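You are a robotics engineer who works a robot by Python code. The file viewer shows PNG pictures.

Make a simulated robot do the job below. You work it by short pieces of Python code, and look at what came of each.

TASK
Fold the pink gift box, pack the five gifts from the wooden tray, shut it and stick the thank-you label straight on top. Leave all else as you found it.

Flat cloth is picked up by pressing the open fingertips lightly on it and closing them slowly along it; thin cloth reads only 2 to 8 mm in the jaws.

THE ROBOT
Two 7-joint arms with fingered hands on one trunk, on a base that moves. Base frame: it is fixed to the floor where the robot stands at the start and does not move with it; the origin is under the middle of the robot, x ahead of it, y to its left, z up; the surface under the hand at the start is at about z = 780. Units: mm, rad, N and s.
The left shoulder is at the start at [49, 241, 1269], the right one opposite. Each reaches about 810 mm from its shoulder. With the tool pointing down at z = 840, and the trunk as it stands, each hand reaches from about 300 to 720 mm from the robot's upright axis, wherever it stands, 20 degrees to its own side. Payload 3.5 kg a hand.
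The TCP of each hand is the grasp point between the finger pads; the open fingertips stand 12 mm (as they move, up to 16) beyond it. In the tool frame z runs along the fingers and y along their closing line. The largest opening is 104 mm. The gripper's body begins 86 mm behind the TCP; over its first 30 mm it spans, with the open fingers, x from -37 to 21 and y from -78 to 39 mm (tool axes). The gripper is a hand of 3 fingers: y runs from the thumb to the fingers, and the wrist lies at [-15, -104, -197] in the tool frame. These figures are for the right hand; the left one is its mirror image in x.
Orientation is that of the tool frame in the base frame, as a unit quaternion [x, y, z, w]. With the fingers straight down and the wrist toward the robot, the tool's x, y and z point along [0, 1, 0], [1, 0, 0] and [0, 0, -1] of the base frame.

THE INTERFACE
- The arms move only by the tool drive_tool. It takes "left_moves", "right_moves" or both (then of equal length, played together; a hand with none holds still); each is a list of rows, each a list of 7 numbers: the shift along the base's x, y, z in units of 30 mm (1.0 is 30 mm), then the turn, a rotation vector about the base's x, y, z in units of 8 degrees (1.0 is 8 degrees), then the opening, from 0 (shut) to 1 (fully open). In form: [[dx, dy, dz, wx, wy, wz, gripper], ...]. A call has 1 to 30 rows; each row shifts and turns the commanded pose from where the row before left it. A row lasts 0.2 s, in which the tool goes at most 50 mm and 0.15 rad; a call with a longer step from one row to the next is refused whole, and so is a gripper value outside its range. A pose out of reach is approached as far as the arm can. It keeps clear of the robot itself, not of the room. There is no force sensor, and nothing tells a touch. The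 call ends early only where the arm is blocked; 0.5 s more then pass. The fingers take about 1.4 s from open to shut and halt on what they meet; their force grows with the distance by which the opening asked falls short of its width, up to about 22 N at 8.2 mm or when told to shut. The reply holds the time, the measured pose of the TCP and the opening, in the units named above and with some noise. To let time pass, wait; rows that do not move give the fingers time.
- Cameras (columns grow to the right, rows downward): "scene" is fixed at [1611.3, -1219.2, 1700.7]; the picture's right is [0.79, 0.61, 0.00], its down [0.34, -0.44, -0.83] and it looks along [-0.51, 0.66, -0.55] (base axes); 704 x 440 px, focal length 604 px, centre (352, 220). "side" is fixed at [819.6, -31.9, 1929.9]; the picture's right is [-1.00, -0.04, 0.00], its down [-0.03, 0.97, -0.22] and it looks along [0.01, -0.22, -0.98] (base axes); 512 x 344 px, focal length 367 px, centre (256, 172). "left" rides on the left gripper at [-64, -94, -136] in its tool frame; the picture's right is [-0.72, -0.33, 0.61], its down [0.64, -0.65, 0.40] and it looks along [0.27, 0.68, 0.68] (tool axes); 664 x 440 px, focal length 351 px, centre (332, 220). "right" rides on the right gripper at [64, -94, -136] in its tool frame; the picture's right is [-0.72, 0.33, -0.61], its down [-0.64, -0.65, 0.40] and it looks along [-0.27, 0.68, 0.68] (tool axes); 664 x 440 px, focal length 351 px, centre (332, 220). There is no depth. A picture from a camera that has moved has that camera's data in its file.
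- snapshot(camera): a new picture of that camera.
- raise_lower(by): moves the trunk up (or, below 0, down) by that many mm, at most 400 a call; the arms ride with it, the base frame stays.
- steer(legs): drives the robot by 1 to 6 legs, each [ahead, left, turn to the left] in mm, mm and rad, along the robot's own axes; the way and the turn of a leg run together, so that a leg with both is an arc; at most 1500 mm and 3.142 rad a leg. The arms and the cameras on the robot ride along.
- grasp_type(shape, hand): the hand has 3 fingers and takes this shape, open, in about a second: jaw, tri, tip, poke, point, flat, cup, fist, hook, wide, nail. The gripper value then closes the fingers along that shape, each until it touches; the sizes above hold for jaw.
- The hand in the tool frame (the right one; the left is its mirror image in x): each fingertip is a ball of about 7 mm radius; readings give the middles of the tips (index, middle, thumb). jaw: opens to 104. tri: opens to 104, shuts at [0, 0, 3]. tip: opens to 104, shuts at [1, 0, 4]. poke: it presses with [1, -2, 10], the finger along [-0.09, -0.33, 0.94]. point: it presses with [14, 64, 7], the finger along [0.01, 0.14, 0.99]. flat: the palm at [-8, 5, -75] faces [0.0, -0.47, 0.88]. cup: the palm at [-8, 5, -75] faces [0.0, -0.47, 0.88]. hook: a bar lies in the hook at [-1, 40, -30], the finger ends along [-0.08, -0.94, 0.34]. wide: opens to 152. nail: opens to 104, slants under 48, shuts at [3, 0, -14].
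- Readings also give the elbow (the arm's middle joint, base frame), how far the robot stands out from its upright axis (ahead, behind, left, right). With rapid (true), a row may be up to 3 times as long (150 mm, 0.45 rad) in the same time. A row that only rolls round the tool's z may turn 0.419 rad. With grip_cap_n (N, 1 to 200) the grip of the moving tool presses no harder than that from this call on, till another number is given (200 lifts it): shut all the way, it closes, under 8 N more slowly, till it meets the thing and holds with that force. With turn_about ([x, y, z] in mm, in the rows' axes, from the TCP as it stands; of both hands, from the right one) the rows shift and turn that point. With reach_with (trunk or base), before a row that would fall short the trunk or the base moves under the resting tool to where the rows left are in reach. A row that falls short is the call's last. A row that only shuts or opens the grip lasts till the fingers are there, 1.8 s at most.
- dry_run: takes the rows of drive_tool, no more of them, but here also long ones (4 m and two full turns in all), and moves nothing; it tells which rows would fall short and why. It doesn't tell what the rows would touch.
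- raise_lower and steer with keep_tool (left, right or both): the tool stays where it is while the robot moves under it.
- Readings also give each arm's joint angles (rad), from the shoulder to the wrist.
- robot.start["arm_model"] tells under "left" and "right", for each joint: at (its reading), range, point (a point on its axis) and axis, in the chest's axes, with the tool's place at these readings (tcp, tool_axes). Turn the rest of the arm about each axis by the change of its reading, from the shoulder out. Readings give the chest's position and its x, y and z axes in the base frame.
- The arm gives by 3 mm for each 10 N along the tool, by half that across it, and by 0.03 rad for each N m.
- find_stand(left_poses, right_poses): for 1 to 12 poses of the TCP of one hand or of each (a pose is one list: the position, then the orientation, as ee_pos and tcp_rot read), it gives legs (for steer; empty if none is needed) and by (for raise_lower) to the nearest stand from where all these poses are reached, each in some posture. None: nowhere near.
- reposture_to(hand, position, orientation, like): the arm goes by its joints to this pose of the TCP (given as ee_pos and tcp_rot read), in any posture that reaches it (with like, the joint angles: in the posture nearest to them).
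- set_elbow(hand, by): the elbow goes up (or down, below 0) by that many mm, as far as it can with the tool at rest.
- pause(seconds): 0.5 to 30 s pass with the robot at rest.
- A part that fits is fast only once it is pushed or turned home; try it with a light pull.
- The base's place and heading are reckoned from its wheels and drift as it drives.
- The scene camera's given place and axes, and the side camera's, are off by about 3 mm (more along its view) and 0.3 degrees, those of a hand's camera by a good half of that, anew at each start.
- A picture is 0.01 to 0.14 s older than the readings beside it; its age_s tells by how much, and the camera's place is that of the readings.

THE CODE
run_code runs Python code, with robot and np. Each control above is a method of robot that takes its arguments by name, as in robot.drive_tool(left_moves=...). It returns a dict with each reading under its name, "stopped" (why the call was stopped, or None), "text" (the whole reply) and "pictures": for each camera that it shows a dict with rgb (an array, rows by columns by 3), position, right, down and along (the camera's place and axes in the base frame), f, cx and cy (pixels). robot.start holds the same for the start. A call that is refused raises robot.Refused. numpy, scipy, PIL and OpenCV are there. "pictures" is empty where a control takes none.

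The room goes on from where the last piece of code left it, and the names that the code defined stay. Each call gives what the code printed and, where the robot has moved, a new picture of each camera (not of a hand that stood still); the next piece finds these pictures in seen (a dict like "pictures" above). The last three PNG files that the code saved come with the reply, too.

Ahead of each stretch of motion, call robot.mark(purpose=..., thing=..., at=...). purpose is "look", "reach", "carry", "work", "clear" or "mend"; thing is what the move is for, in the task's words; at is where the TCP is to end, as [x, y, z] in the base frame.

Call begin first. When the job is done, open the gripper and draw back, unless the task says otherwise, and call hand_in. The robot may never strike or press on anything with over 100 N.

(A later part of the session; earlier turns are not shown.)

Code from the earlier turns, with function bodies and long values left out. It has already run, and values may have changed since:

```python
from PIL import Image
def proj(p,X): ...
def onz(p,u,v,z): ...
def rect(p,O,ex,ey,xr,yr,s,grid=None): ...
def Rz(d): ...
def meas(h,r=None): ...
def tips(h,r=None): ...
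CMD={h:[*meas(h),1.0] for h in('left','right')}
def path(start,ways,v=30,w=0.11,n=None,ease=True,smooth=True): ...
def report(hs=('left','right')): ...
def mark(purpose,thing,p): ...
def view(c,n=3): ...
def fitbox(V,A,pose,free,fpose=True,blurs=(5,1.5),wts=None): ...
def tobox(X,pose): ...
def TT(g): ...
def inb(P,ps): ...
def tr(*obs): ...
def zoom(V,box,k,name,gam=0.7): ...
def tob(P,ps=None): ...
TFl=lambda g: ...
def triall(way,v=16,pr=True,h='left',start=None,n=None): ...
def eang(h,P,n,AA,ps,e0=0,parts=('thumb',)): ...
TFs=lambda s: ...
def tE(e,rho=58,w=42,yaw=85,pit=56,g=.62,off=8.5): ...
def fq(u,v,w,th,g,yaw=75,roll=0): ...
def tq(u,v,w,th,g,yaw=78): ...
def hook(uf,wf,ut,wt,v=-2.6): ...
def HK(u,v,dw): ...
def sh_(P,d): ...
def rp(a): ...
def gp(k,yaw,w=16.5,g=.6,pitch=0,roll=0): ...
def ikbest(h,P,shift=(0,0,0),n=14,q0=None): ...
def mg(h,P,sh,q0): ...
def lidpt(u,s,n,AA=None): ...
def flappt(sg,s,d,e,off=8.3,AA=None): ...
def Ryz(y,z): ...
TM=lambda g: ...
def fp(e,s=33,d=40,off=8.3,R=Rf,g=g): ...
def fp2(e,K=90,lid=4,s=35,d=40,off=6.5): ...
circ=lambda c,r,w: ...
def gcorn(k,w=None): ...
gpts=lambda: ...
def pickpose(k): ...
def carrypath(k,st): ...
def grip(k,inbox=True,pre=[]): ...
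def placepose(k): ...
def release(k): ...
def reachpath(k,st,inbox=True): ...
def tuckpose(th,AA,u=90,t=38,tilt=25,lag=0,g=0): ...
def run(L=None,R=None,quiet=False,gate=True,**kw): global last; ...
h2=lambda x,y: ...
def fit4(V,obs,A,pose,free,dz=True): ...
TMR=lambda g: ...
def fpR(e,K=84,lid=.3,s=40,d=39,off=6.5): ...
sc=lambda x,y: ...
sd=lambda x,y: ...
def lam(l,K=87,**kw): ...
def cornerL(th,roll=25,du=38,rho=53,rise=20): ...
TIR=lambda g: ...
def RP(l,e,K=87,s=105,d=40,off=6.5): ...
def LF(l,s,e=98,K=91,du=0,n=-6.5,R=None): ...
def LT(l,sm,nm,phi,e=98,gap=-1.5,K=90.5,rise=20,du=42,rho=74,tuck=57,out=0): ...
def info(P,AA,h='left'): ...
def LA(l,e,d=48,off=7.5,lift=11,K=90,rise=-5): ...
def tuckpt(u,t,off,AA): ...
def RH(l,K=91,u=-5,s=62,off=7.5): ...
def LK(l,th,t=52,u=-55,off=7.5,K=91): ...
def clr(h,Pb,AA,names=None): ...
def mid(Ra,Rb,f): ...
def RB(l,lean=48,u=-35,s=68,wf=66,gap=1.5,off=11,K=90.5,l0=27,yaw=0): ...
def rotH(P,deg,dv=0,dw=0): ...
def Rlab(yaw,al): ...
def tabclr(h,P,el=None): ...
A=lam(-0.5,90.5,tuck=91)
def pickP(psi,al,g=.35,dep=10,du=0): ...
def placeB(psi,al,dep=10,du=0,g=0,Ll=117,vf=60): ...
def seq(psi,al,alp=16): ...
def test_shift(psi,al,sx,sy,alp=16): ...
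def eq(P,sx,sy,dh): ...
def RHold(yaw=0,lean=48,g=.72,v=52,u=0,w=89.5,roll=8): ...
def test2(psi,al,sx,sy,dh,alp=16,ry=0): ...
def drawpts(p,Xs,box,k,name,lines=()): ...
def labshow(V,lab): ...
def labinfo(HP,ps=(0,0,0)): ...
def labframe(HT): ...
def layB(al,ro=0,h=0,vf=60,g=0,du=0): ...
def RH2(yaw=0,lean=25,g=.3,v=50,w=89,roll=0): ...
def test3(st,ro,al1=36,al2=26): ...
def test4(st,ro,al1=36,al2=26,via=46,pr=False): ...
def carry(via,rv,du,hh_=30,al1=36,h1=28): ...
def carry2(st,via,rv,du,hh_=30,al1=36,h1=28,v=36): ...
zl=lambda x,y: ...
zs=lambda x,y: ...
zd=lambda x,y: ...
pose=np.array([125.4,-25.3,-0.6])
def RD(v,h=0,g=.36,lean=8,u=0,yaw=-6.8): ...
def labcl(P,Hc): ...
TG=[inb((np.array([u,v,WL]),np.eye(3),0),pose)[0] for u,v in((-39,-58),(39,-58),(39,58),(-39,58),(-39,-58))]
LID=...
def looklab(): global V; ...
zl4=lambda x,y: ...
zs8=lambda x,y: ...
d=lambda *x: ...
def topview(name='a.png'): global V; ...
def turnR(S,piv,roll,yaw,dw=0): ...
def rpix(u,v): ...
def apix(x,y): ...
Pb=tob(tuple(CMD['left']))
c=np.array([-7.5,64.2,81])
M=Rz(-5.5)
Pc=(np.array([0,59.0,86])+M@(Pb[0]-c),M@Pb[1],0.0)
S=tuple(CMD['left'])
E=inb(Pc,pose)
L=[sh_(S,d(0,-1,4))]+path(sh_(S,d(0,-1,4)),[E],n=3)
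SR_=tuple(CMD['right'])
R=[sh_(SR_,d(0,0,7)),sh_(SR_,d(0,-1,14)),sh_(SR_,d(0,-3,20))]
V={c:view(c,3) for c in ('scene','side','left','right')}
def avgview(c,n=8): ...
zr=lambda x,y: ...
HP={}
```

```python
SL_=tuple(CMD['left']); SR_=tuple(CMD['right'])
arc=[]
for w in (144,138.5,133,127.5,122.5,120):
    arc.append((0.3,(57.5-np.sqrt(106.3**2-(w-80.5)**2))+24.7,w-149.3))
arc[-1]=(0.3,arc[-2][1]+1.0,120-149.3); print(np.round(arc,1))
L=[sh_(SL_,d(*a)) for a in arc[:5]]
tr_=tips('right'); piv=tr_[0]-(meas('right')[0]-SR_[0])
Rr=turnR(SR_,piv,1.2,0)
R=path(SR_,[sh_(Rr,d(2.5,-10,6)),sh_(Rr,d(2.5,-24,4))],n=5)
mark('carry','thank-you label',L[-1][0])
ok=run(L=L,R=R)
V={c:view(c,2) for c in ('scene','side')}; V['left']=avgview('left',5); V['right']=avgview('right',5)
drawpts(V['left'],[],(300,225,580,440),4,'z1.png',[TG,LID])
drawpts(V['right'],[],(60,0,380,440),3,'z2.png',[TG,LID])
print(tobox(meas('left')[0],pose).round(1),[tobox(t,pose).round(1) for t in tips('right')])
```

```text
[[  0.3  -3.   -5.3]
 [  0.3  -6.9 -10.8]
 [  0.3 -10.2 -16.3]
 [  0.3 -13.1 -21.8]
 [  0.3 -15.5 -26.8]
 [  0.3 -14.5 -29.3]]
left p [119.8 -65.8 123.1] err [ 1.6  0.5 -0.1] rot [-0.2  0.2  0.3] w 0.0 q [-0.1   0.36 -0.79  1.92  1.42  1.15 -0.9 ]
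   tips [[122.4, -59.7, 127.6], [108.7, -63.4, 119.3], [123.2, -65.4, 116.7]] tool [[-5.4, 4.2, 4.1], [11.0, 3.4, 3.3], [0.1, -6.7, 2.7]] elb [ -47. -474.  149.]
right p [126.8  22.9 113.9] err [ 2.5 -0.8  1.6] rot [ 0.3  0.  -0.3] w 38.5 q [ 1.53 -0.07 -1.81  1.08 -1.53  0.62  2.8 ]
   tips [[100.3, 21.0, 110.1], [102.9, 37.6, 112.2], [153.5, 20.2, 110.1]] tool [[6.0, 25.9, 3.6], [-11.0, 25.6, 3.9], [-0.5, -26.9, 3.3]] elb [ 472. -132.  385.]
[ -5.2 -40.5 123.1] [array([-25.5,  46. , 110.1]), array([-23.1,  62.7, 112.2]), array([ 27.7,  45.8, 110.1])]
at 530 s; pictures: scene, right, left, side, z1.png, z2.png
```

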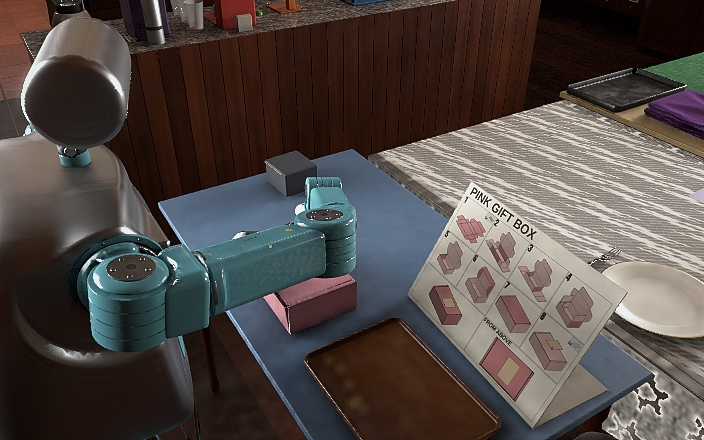

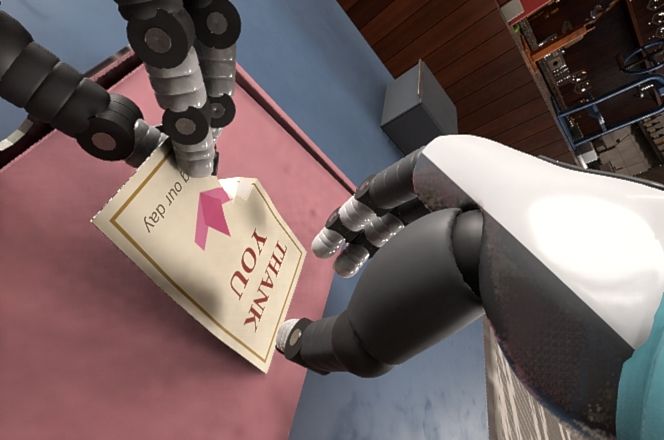

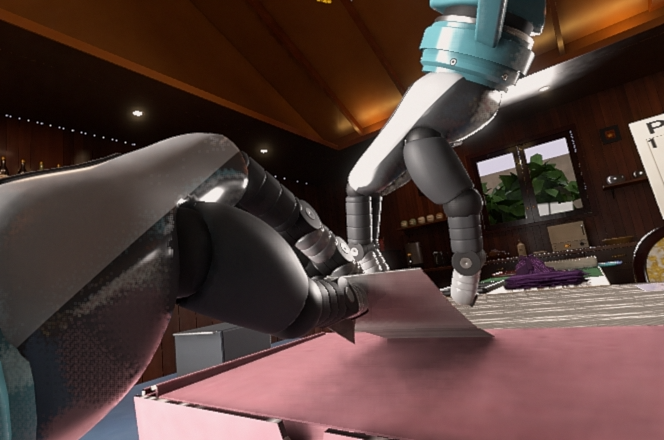

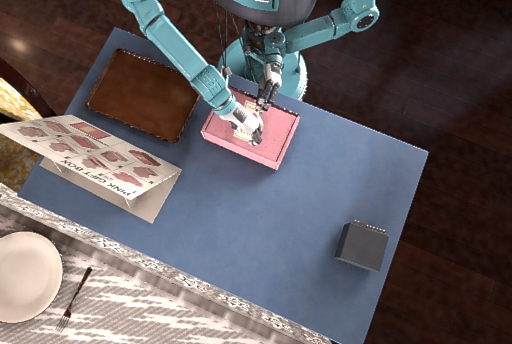

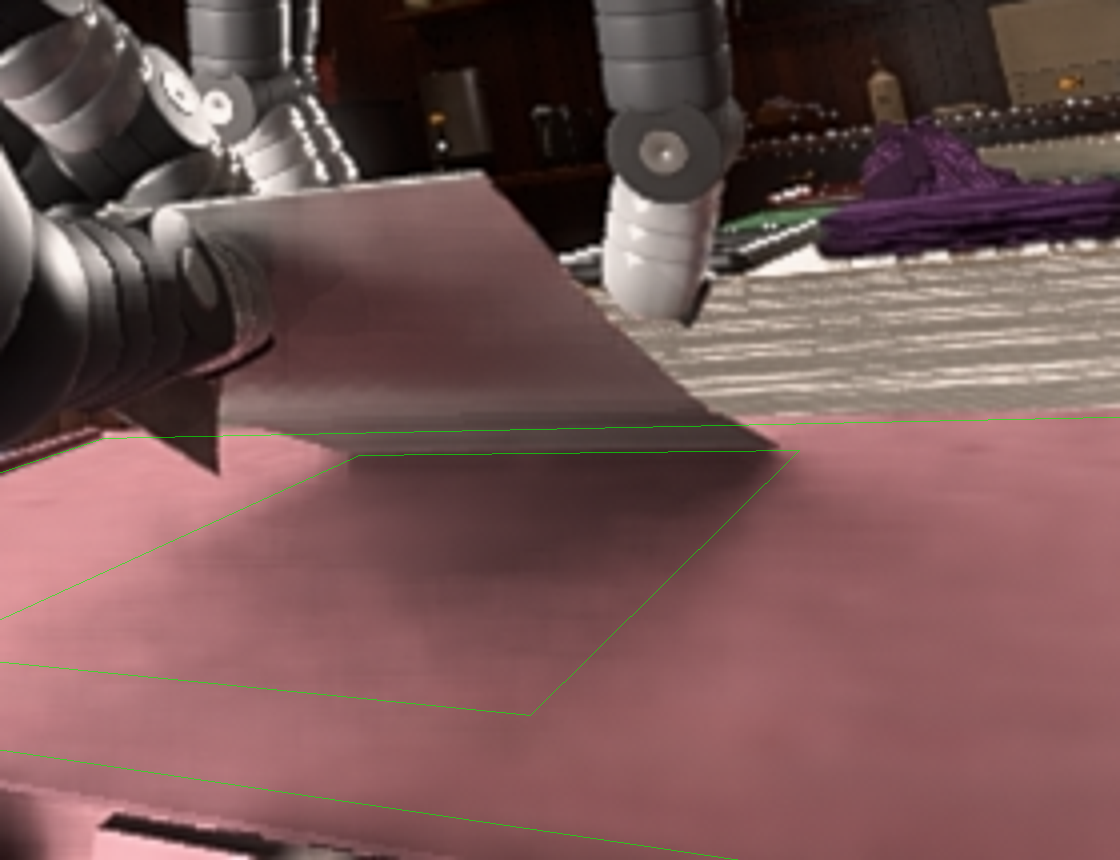

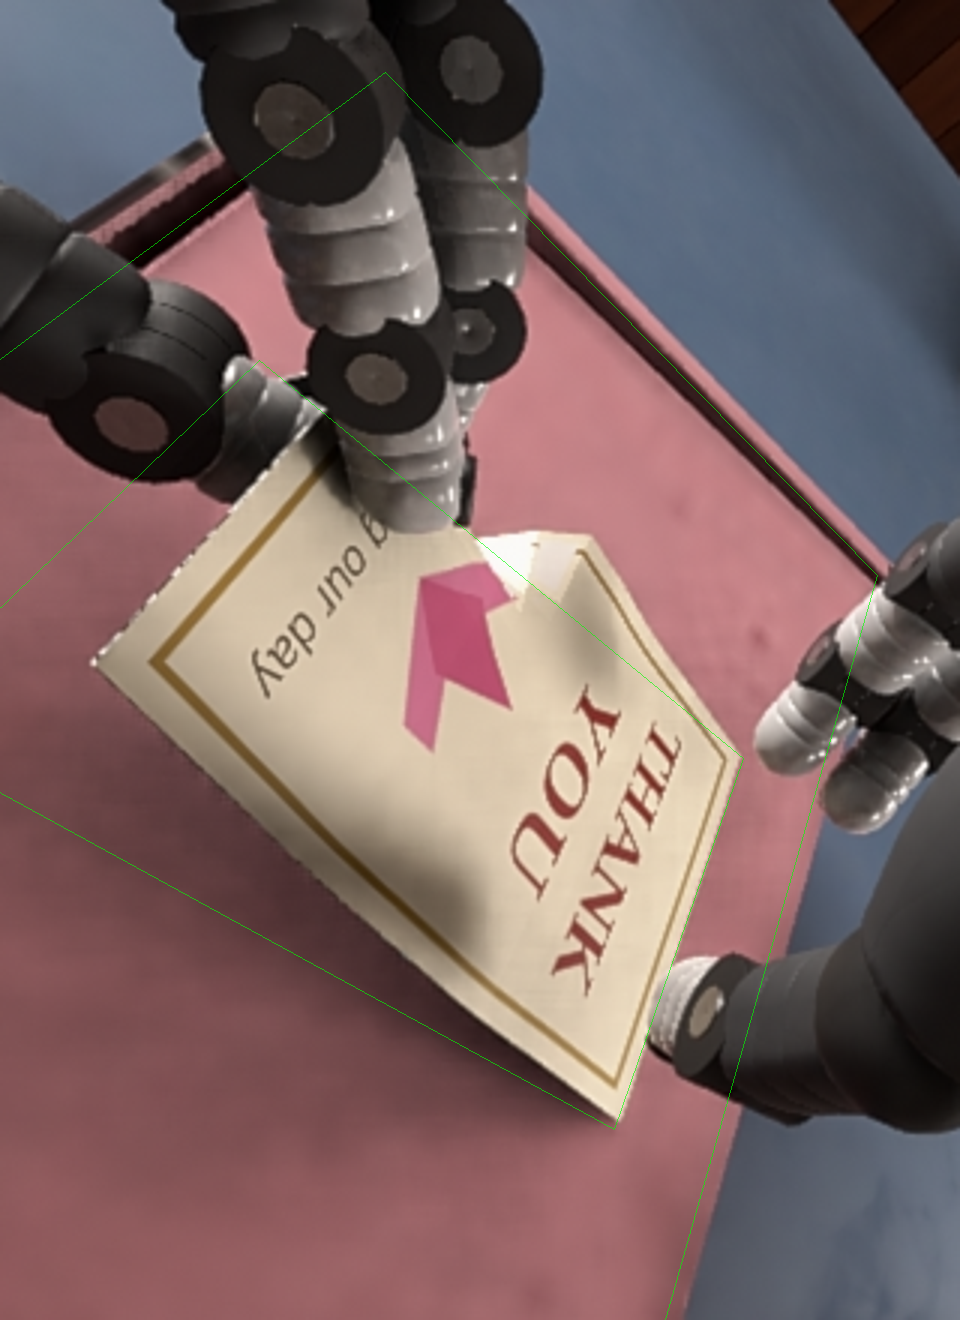

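```python
SL_=tuple(CMD['left']); S=tuple(CMD['right'])
R=[sh_(S,d(-1,-1,-8)),sh_(S,d(-1,-1.5,-15)),sh_(S,d(-1,-1.5,-20)),sh_(S,d(-1,-1.5,-24)),sh_(S,d(-1,-1.5,-24))]
L=[SL_,sh_(SL_,d(0,.5,-.5)),sh_(SL_,d(0,2,-2)),sh_(SL_,d(0,3,-3)),sh_(SL_,d(0,3,-3))]
mark('work','thank-you label',R[-1][0])
ok=run(L=L,R=R)
def topview(name='a.png'):
    global V
    V={c:view(c,2) for c in ('scene','side')}; V['left']=avgview('left',4); V['right']=avgview('right',4)
    a=rect(V['right'],(pose[0],pose[1],81),Rz(pose[2])[:,0],Rz(pose[2])[:,1],(-70,70),(-80,90),6,grid=10); a.save(name)
topview()
drawpts(V['left'],[],(300,225,580,440),4,'z1.png',[TG,LID])
print(tobox(meas('left')[0],pose).round(1),[tobox(t,pose).round(1) for t in tips('right')])
```

```text
left p [120.  -62.3 120.7] err [1.8 0.9 0.5] rot [-0.2  0.2  0.3] w 0.0 q [-0.09  0.35 -0.79  1.9   1.43  1.15 -0.89]
   tips [[122.6, -56.3, 125.2], [108.9, -60.0, 116.9], [123.4, -62.0, 114.3]] tool [[-5.4, 4.2, 4.1], [11.0, 3.4, 3.3], [0.1, -6.7, 2.7]] elb [ -43. -472.  148.]
right p [125.3  21.2  93.6] err [ 2.1 -1.   5.3] rot [ 0.3 -0.1 -0.3] w 39.1 q [ 1.42 -0.08 -1.69  1.03 -1.66  0.67  2.76]
   tips [[98.9, 19.3, 89.7], [101.5, 36.0, 91.9], [152.1, 18.6, 89.8]] tool [[6.0, 25.9, 3.6], [-11.0, 25.6, 3.9], [-0.5, -26.9, 3.3]] elb [ 465. -142.  356.]
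[ -5.  -37.1 120.7] [array([-27. ,  44.3,  89.7]), array([-24.6,  61. ,  91.9]), array([26.2, 44.1, 89.8])]
at 531 s; pictures: scene, right, left, side, a.png, z1.png
```

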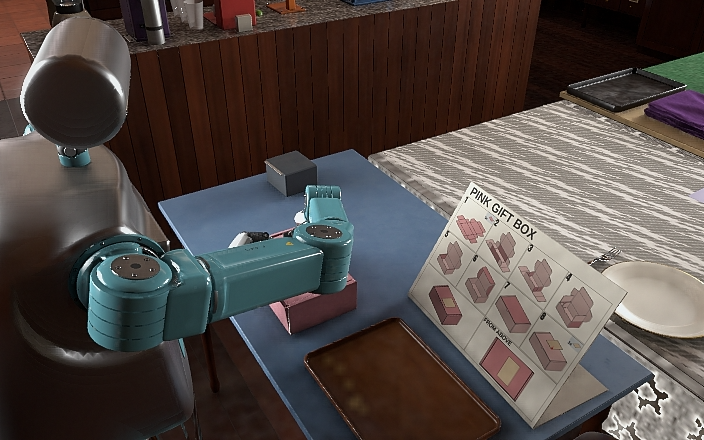

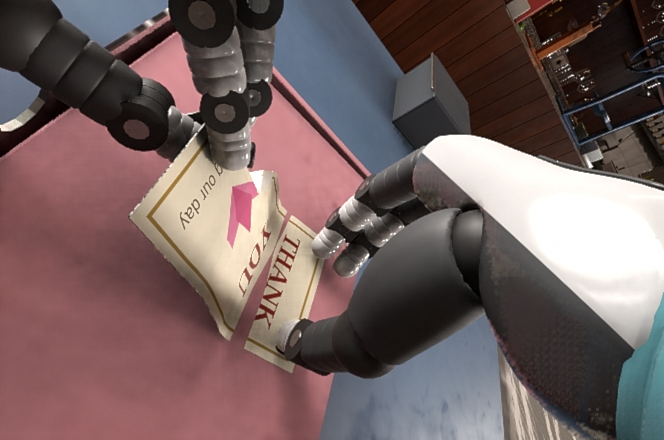

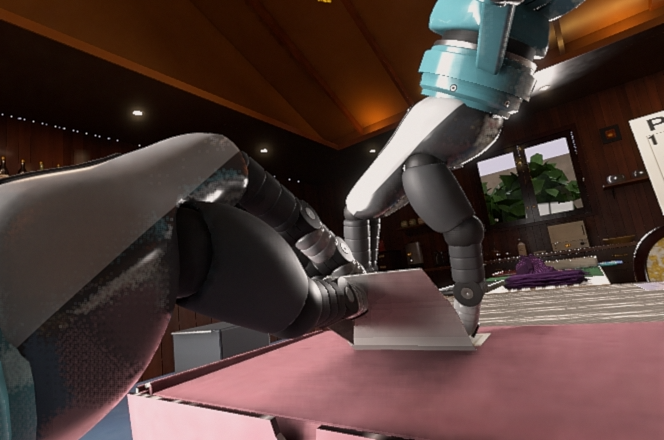

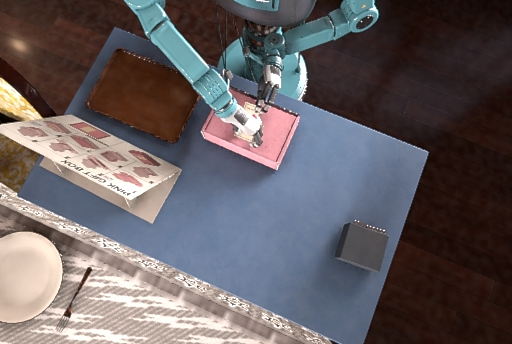

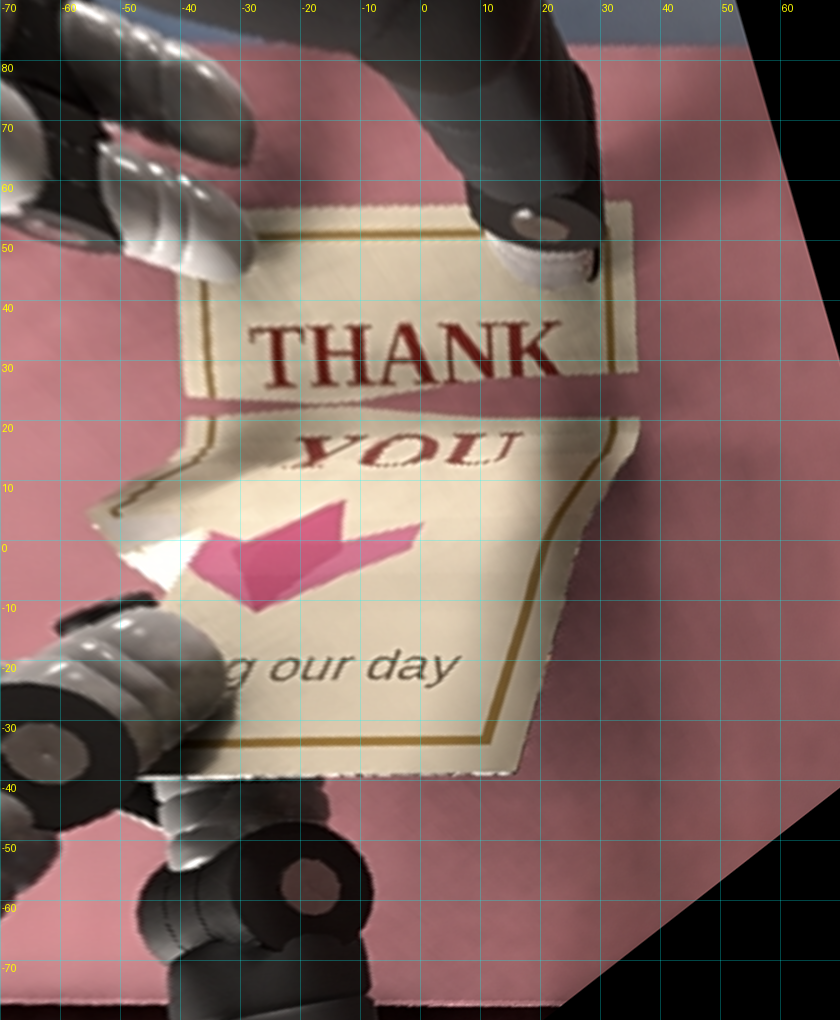

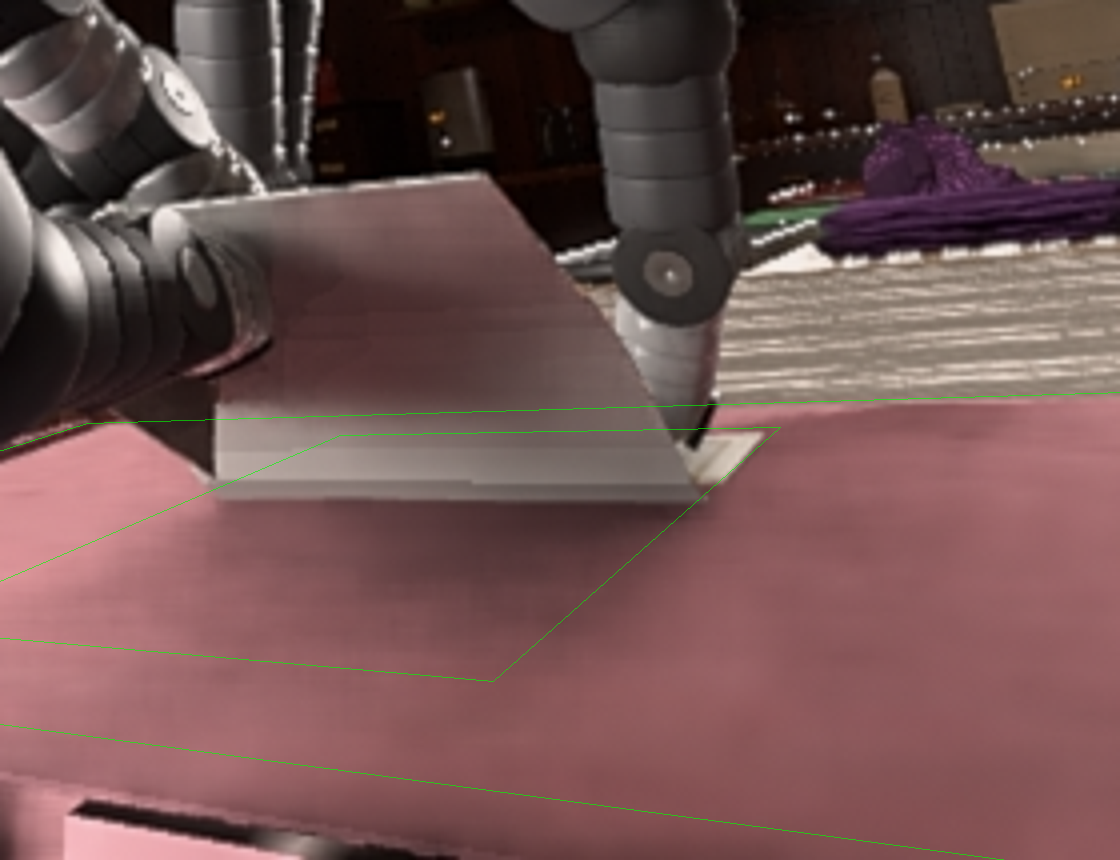

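```python
SL_=tuple(CMD['left']); S=tuple(CMD['right']); yT=SL_[1][:,1]
pth=S[0]+S[1]@TT(S[2])
R=[turnR(S,pth,-1.2,0)]
L=[SL_,SL_,(SL_[0]+yT*2.5,SL_[1],.04),(SL_[0]+yT*3,SL_[1],.04),(SL_[0]+yT*5.5,SL_[1],.09),(SL_[0]+yT*5.5,SL_[1],.09)]
mark('clear','thank-you label',L[-1][0])
ok=run(L=L,R=R,grip_cap_n=4)
topview()
drawpts(V['left'],[],(300,225,580,440),4,'z1.png',[TG,LID])
print([tobox(t,pose).round(1) for t in tips('left')],[tobox(t,pose).round(1) for t in tips('right')])
```

```text
left p [117.  -61.9 124.4] err [ 1.6 -0.4 -0.1] rot [-0.2  0.2  0.3] w 13.3 q [-0.09  0.36 -0.78  1.91  1.44  1.14 -0.89]
   tips [[116.4, -53.7, 135.9], [100.7, -56.5, 126.5], [124.3, -65.5, 110.8]] tool [[-6.4, 12.1, 3.5], [12.1, 11.8, 3.9], [1.0, -15.7, 1.7]] elb [ -50. -472.  149.]
right p [124.4  20.3  92.5] err [ 1.2 -1.9  4.7] rot [ 0.7  0.5 -0.2] w 36.7 q [ 1.4  -0.09 -1.67  1.02 -1.7   0.69  2.77]
   tips [[98.9, 18.6, 88.3], [100.5, 35.0, 90.6], [151.3, 17.2, 88.8]] tool [[5.7, 25.0, 3.7], [-11.0, 25.6, 3.9], [0.0, -27.1, 3.4]] elb [ 465. -145.  352.]
[array([ -8.7, -28.5, 135.9]), array([-24.4, -31.4, 126.5]), array([ -0.7, -40.2, 110.8])] [array([-26.9,  43.6,  88.3]), array([-25.5,  60.1,  90.6]), array([25.5, 42.8, 88.8])]
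at 533 s; pictures: scene, left, side, a.png, z1.png
```

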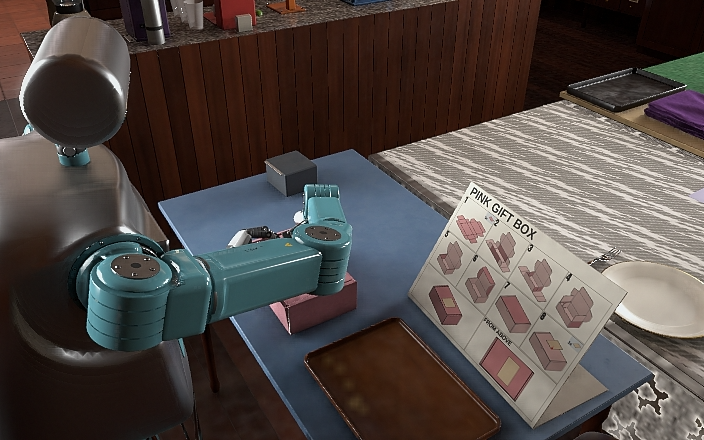

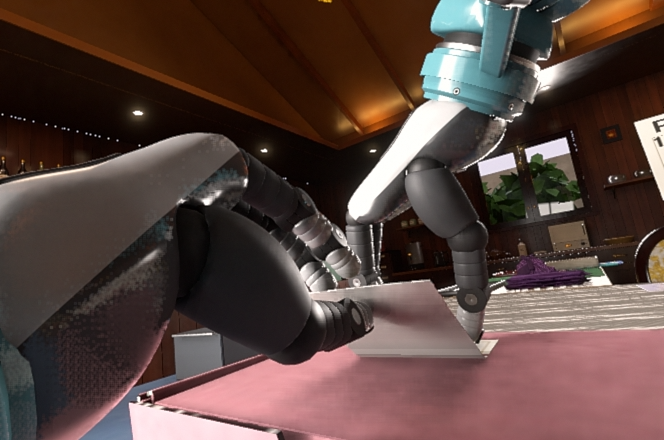

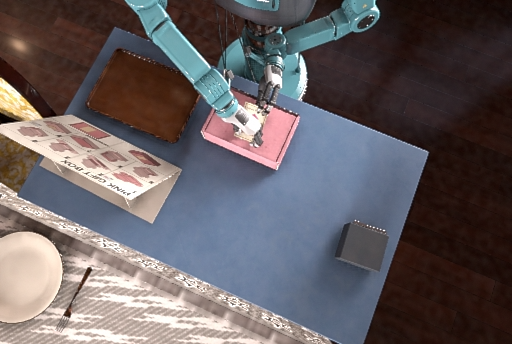

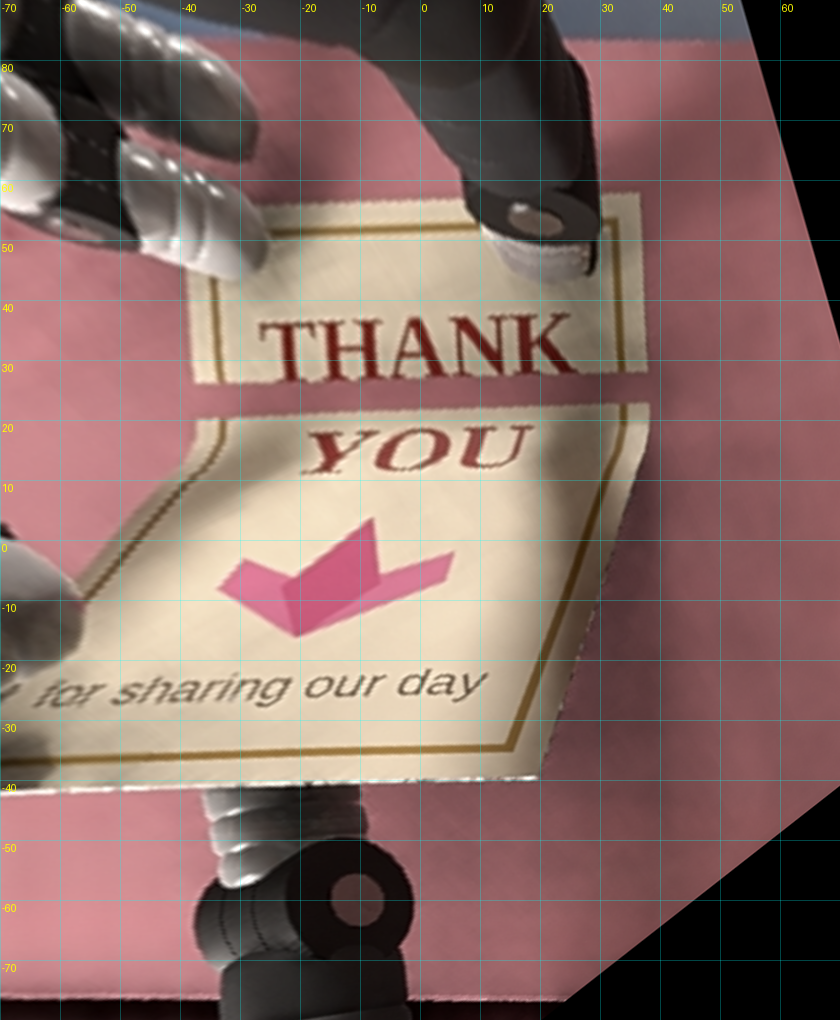

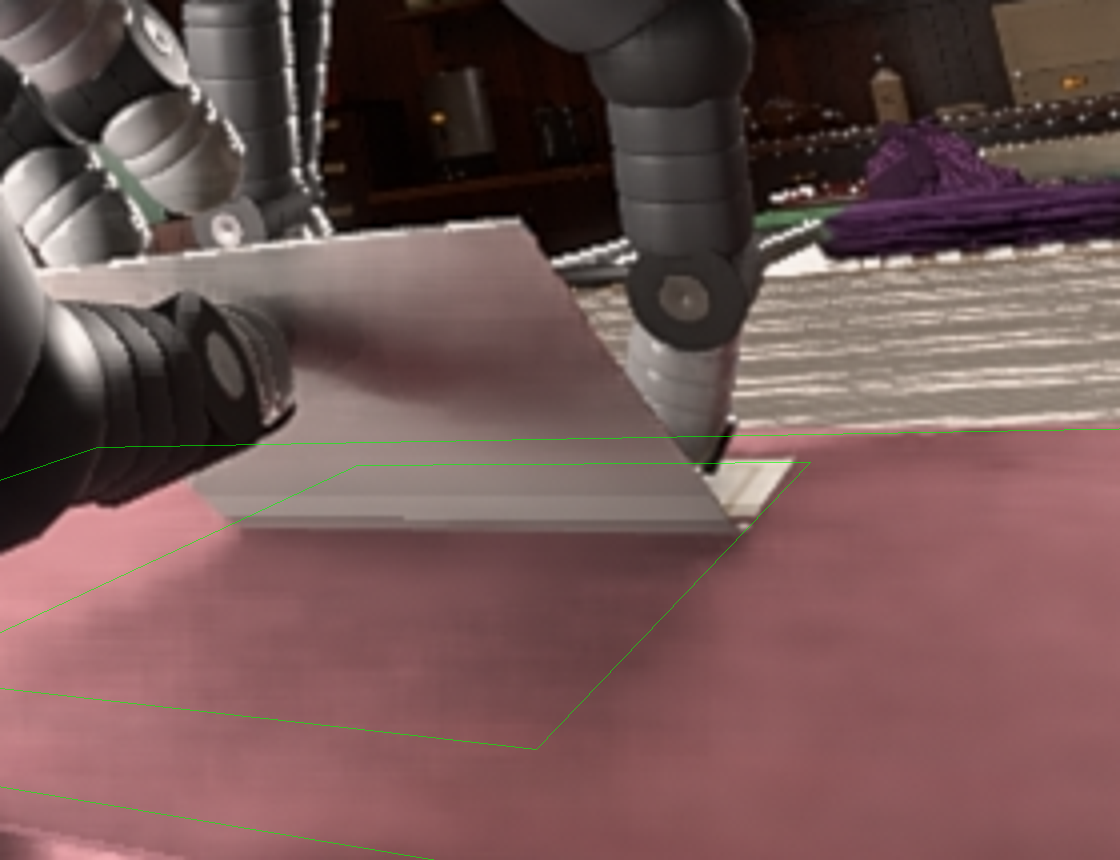

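```python
SL_=tuple(CMD['left'])
L=[(SL_[0]+d(*x),SL_[1],g) for x,g in(((0,-5,-3),.09),((0,-11,-7),.09),((0,-19,-9),.09),((-1,-29,-8),.09),((-8,-40,-2),.09),((-24,-50,10),.09))]
print([clr('left',tob(P),A,['lid','F'])[:1] for P in L])
mark('clear','thank-you label',L[-1][0])
ok=run(L=L)
topview()
drawpts(V['left'],[],(300,225,664,440),3,'z1.png',[TG,LID])
```

```text
[[((np.str_('thumb'), 'lid'), 23)], [((np.str_('thumb'), 'lid'), 19)], [((np.str_('thumb'), 'lid'), 17)], [((np.str_('thumb'), 'lid'), 18)], [((np.str_('thumb'), 'lid'), 24)], []]
left p [  93.2 -110.5  133.5] err [ 2.3  0.7 -1. ] rot [-0.2  0.2  0.1] w 9.7 q [-0.23  0.48 -0.79  2.06  1.4   1.21 -0.87]
   tips [[92.5, -102.3, 145.0], [78.3, -105.1, 135.6], [99.5, -111.5, 123.4]] tool [[-6.4, 12.1, 3.5], [10.8, 11.0, 3.9], [-0.4, -11.6, 2.9]] elb [ -82. -507.  170.]
at 534 s; pictures: scene, left, side, a.png, z1.png
```

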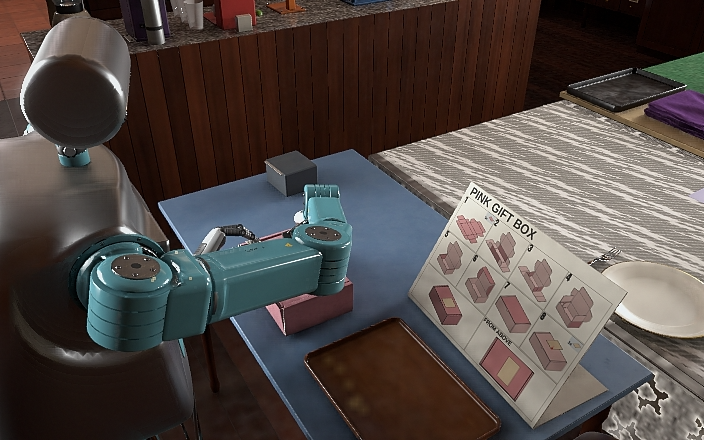

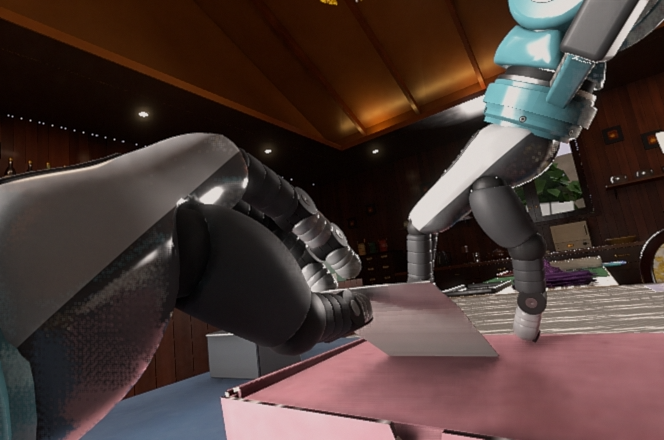

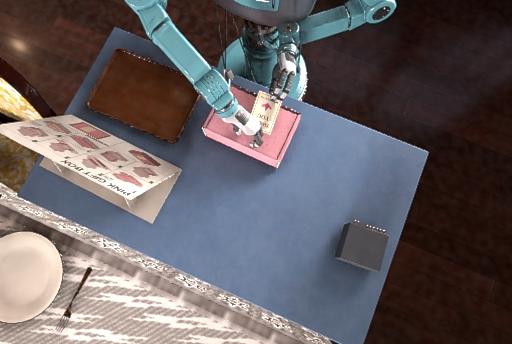

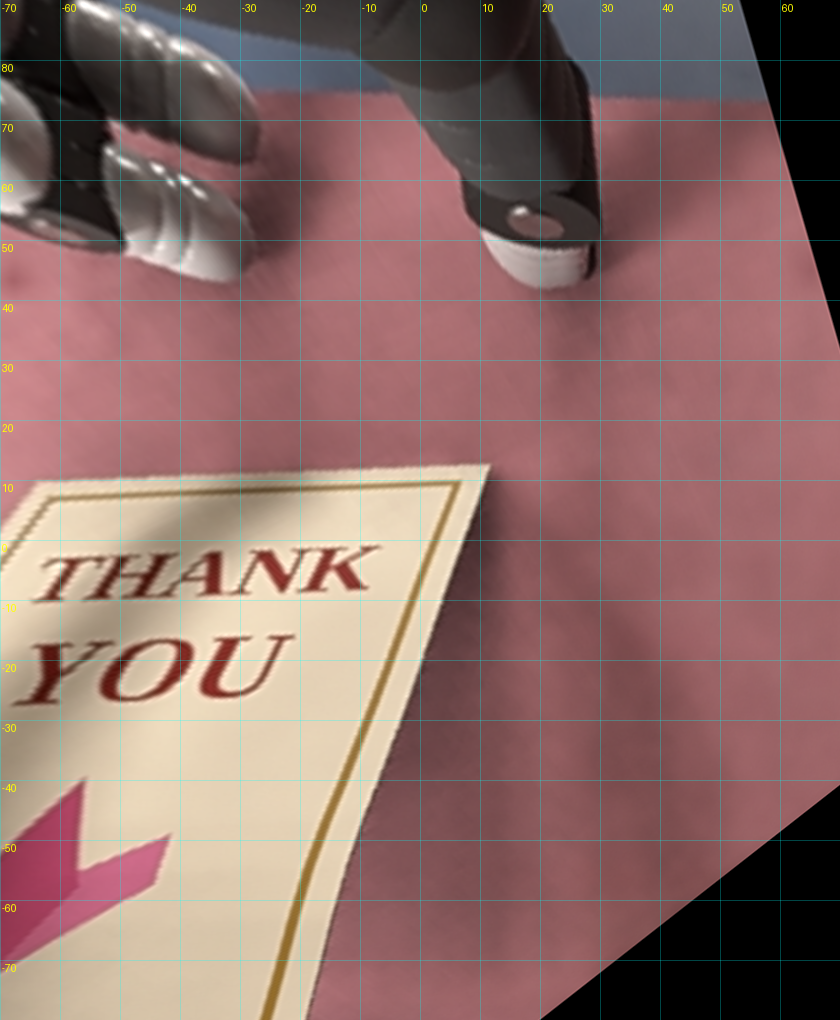

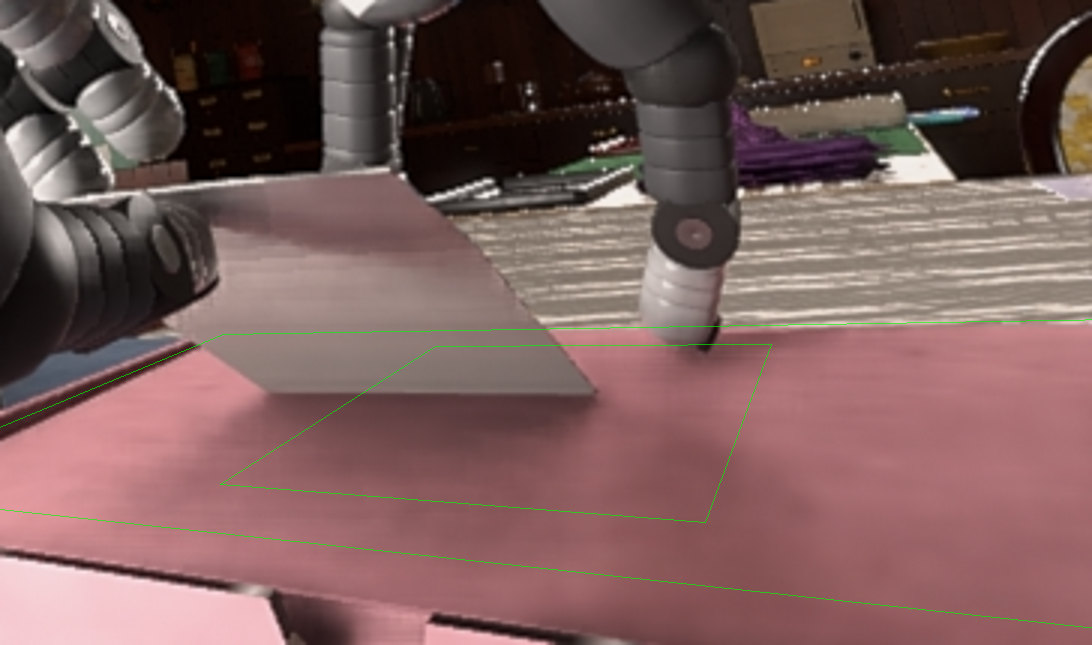

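```python
import inspect
V={c:view(c,3) for c in ('scene','side','left','right')}
a=np.zeros((880,1328,3),np.uint8)
a[:440,:664]=V['left']['rgb']; a[:440,664:]=V['right']['rgb']
s1=np.array(Image.fromarray(V['scene']['rgb']).crop((200,170,420,316)).resize((664,440),Image.BICUBIC))
s2=np.array(Image.fromarray(V['side']['rgb']).crop((160,60,340,180)).resize((664,440),Image.BICUBIC))
a[440:,:664]=s1; a[440:,664:]=s2
Image.fromarray(a).save('a.png')
report(); print(A)
```

```text
left p [  93.2 -110.5  133.5] err [ 2.3  0.7 -1. ] rot [-0.2  0.2  0.1] w 9.7 q [-0.23  0.48 -0.79  2.06  1.4   1.21 -0.87]
   tips [[92.5, -102.3, 145.0], [78.3, -105.1, 135.6], [99.5, -111.5, 123.4]] tool [[-6.4, 12.1, 3.5], [10.8, 11.0, 3.9], [-0.4, -11.6, 2.9]] elb [ -82. -507.  170.]
right p [124.3  20.3  92.5] err [ 1.1 -1.8  4.7] rot [ 0.7  0.7 -0.2] w 37.0 q [ 1.41 -0.09 -1.67  1.03 -1.7   0.69  2.77]
   tips [[96.8, 18.1, 88.0], [100.4, 35.1, 90.7], [151.2, 17.3, 88.8]] tool [[6.5, 26.9, 3.9], [-11.0, 25.6, 3.9], [0.0, -27.1, 3.4]] elb [ 465. -145.  352.]
{'K': 90.5, 'lid': 90.0, 'F': 84.5, 'tuck': 91, 'eFL': 90, 'eFR': 90, 'eKR': 90, 'eKL': 90, 'dL': 88, 'dR': 88, 'SR': 90, 'tl': 0, 'rR': 85, 'IR': 95, 'SL': 90, 'tr': 0, 'rL': 85, 'IL': 95}
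at 534 s; pictures: a.png
```

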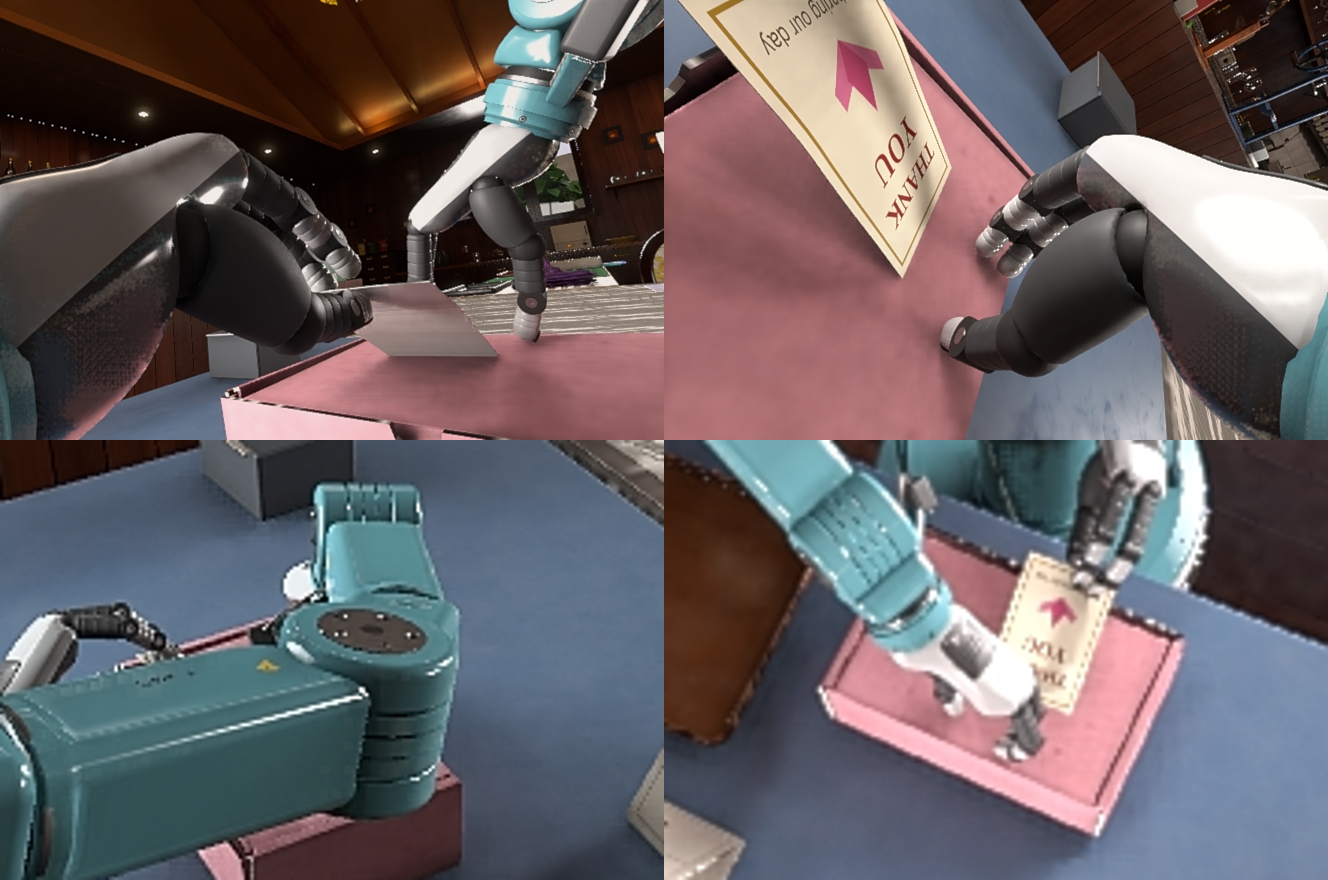

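```python
pose_old=np.array(pose)
_,ps=fitbox({c:V[c] for c in ('scene','side')},A,pose,[],fpose=True)
_,ps2=fitbox(V,A,pose,[],fpose=True)
V['left']=avgview('left',4); V['right']=avgview('right',4)
zoom(V['left'],(280,210,560,400),4,'z1.png')
zoom(V['right'],(0,0,400,440),3,'z2.png')
print(TG); print(LID)
```

```text
pose [118.6 -30.5  -2. ] {'K': 90.5, 'lid': 90.0, 'F': 84.5, 'tuck': 91.0, 'eFL': 90.0, 'eFR': 90.0, 'eKR': 90.0, 'eKL': 90.0, 'dL': 88.0, 'dR': 88.0, 'SR': 90.0, 'tl': 0.0, 'rR': 85.0, 'IR': 95.0, 'SL': 90.0, 'tr': 0.0, 'rL': 85.0, 'IL': 95.0}
pose [122.6 -19.3 -10.9] {'K': 90.5, 'lid': 90.0, 'F': 84.5, 'tuck': 91.0, 'eFL': 90.0, 'eFR': 90.0, 'eKR': 90.0, 'eKL': 90.0, 'dL': 88.0, 'dR': 88.0, 'SR': 90.0, 'tl': 0.0, 'rR': 85.0, 'IR': 95.0, 'SL': 90.0, 'tr': 0.0, 'rL': 85.0, 'IL': 95.0}
[array([ 85.79, -82.89,  80.  ]), array([163.79, -83.71,  80.  ]), array([165.01,  32.29,  80.  ]), array([87.01, 33.11, 80.  ]), array([ 85.79, -82.89,  80.  ])]
[array([   7.07, -103.57,   80.  ]), array([ 242.06, -106.03,   80.  ]), array([243.73,  52.97,  80.  ]), array([ 8.74, 55.43, 80.  ]), array([   7.07, -103.57,   80.  ])]
at 534 s; pictures: z1.png, z2.png
```

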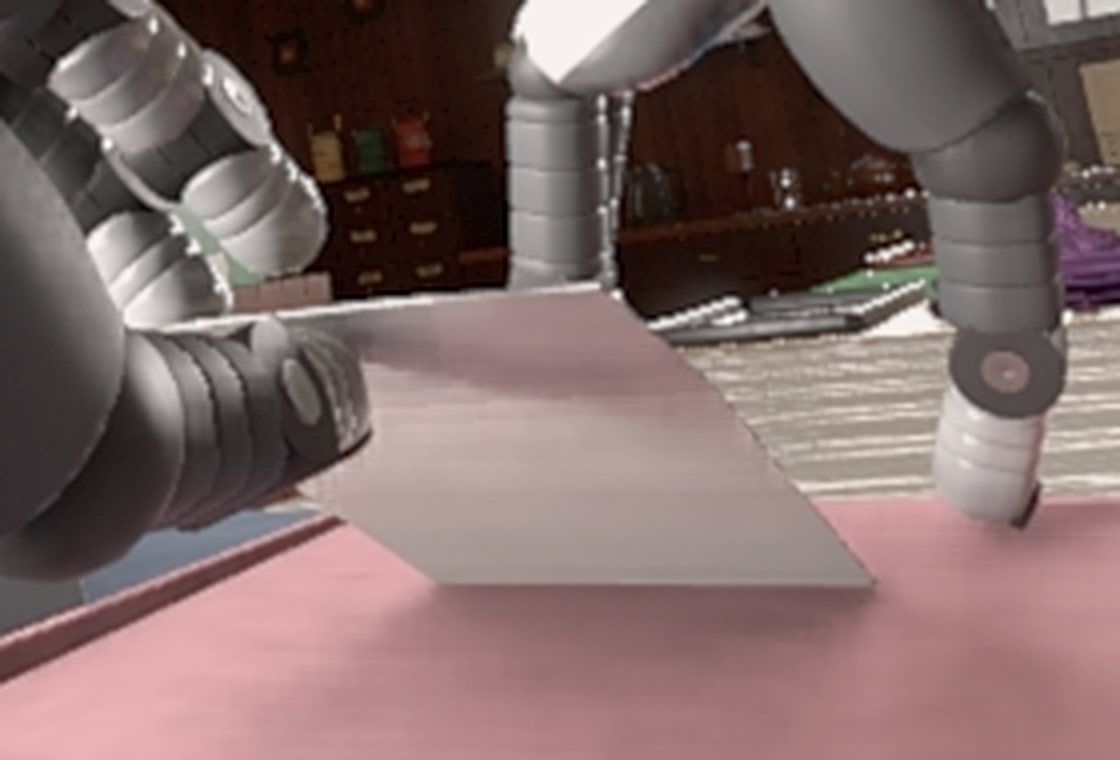

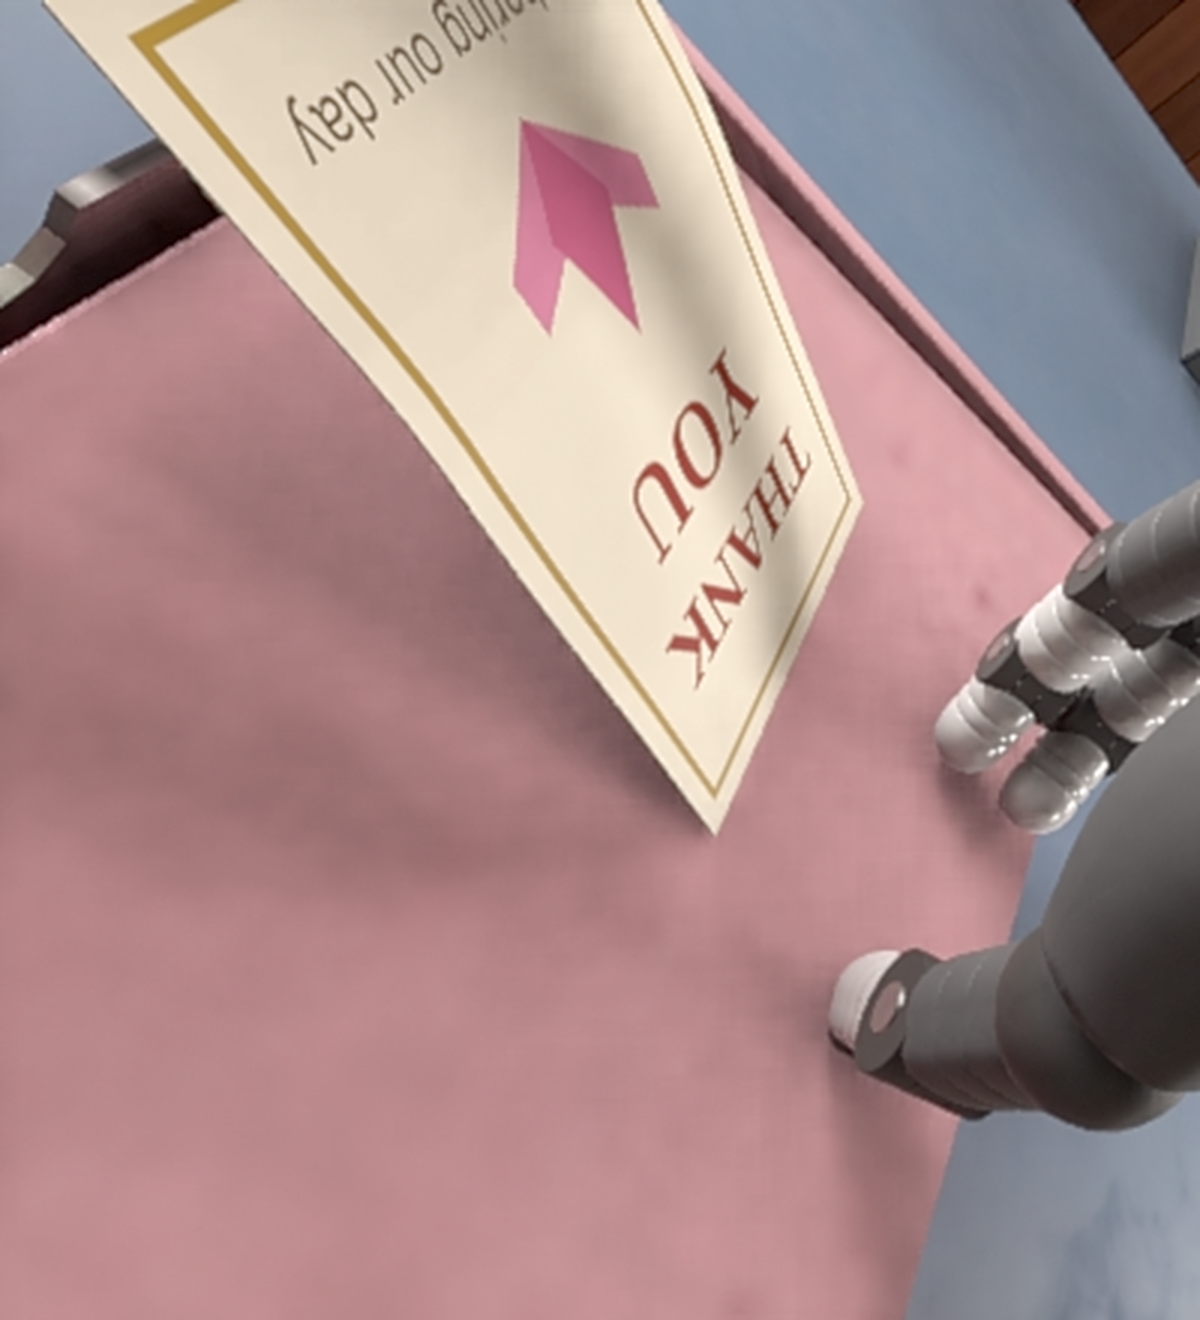

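```python
def mkout(ps):
    f=lambda u,v,w=80: Rz(ps[2])@np.array([u,v,w],float)+[ps[0],ps[1],0]
    return [f(-38,-57),f(38,-57),f(38,57),f(-38,57),f(-38,-57)],[f(-117.5,-79.5),f(117.5,-79.5),f(117.5,79.5),f(-117.5,79.5),f(-117.5,-79.5)]
TG,LID=mkout(ps)
zl=lambda x,y:(280+x/4,210+y/4); zr3=lambda x,y:(x/3,y/3)
HP={}
for k,(a,b) in dict(BR=((876,581),(716,836)),BL=((438,582),(862,503)),FR=((610,285),(45,3))).items():
    X,e=tr((V['left'],zl(*a)),(V['right'],zr3(*b))); HP[k]=X; print(k,X.round(1),e)
labinfo(HP,ps)
drawpts(V['right'],tips('right'),(0,0,664,440),2,'z2.png',[TG,LID])
drawpts(V['left'],tips('left'),(200,225,664,440),3,'z1.png',[TG,LID])
a=drawpts(V['side'],[],(195,75,305,175),8,None,[TG,LID]); b=drawpts(V['scene'],[],(235,210,365,310),8,None,[TG,LID])
im=Image.new('RGB',(a.width+b.width,a.height)); im.paste(a,(0,0)); im.paste(b,(a.width,0)); im.save('z3.png')
```

```text
BR [136.5 -12.3  80.1] [0.2, 0.2]
BL [ 60.7 -14.5  79.6] [0.0, 0.0]
FR [ 139.9 -112.5  133.6] [0.1, 0.1]
{'BR': [17.3, 18.8, 80.1], 'BL': [-58.3, 14.0, 79.6], 'FR': [24.1, -81.2, 133.6]}
far edge len 75.8 yaw 3.7 roll 0.4
BR 113.6 yaw 3.9 pitch -28.1
at 534 s; pictures: z2.png, z1.png, z3.png
```

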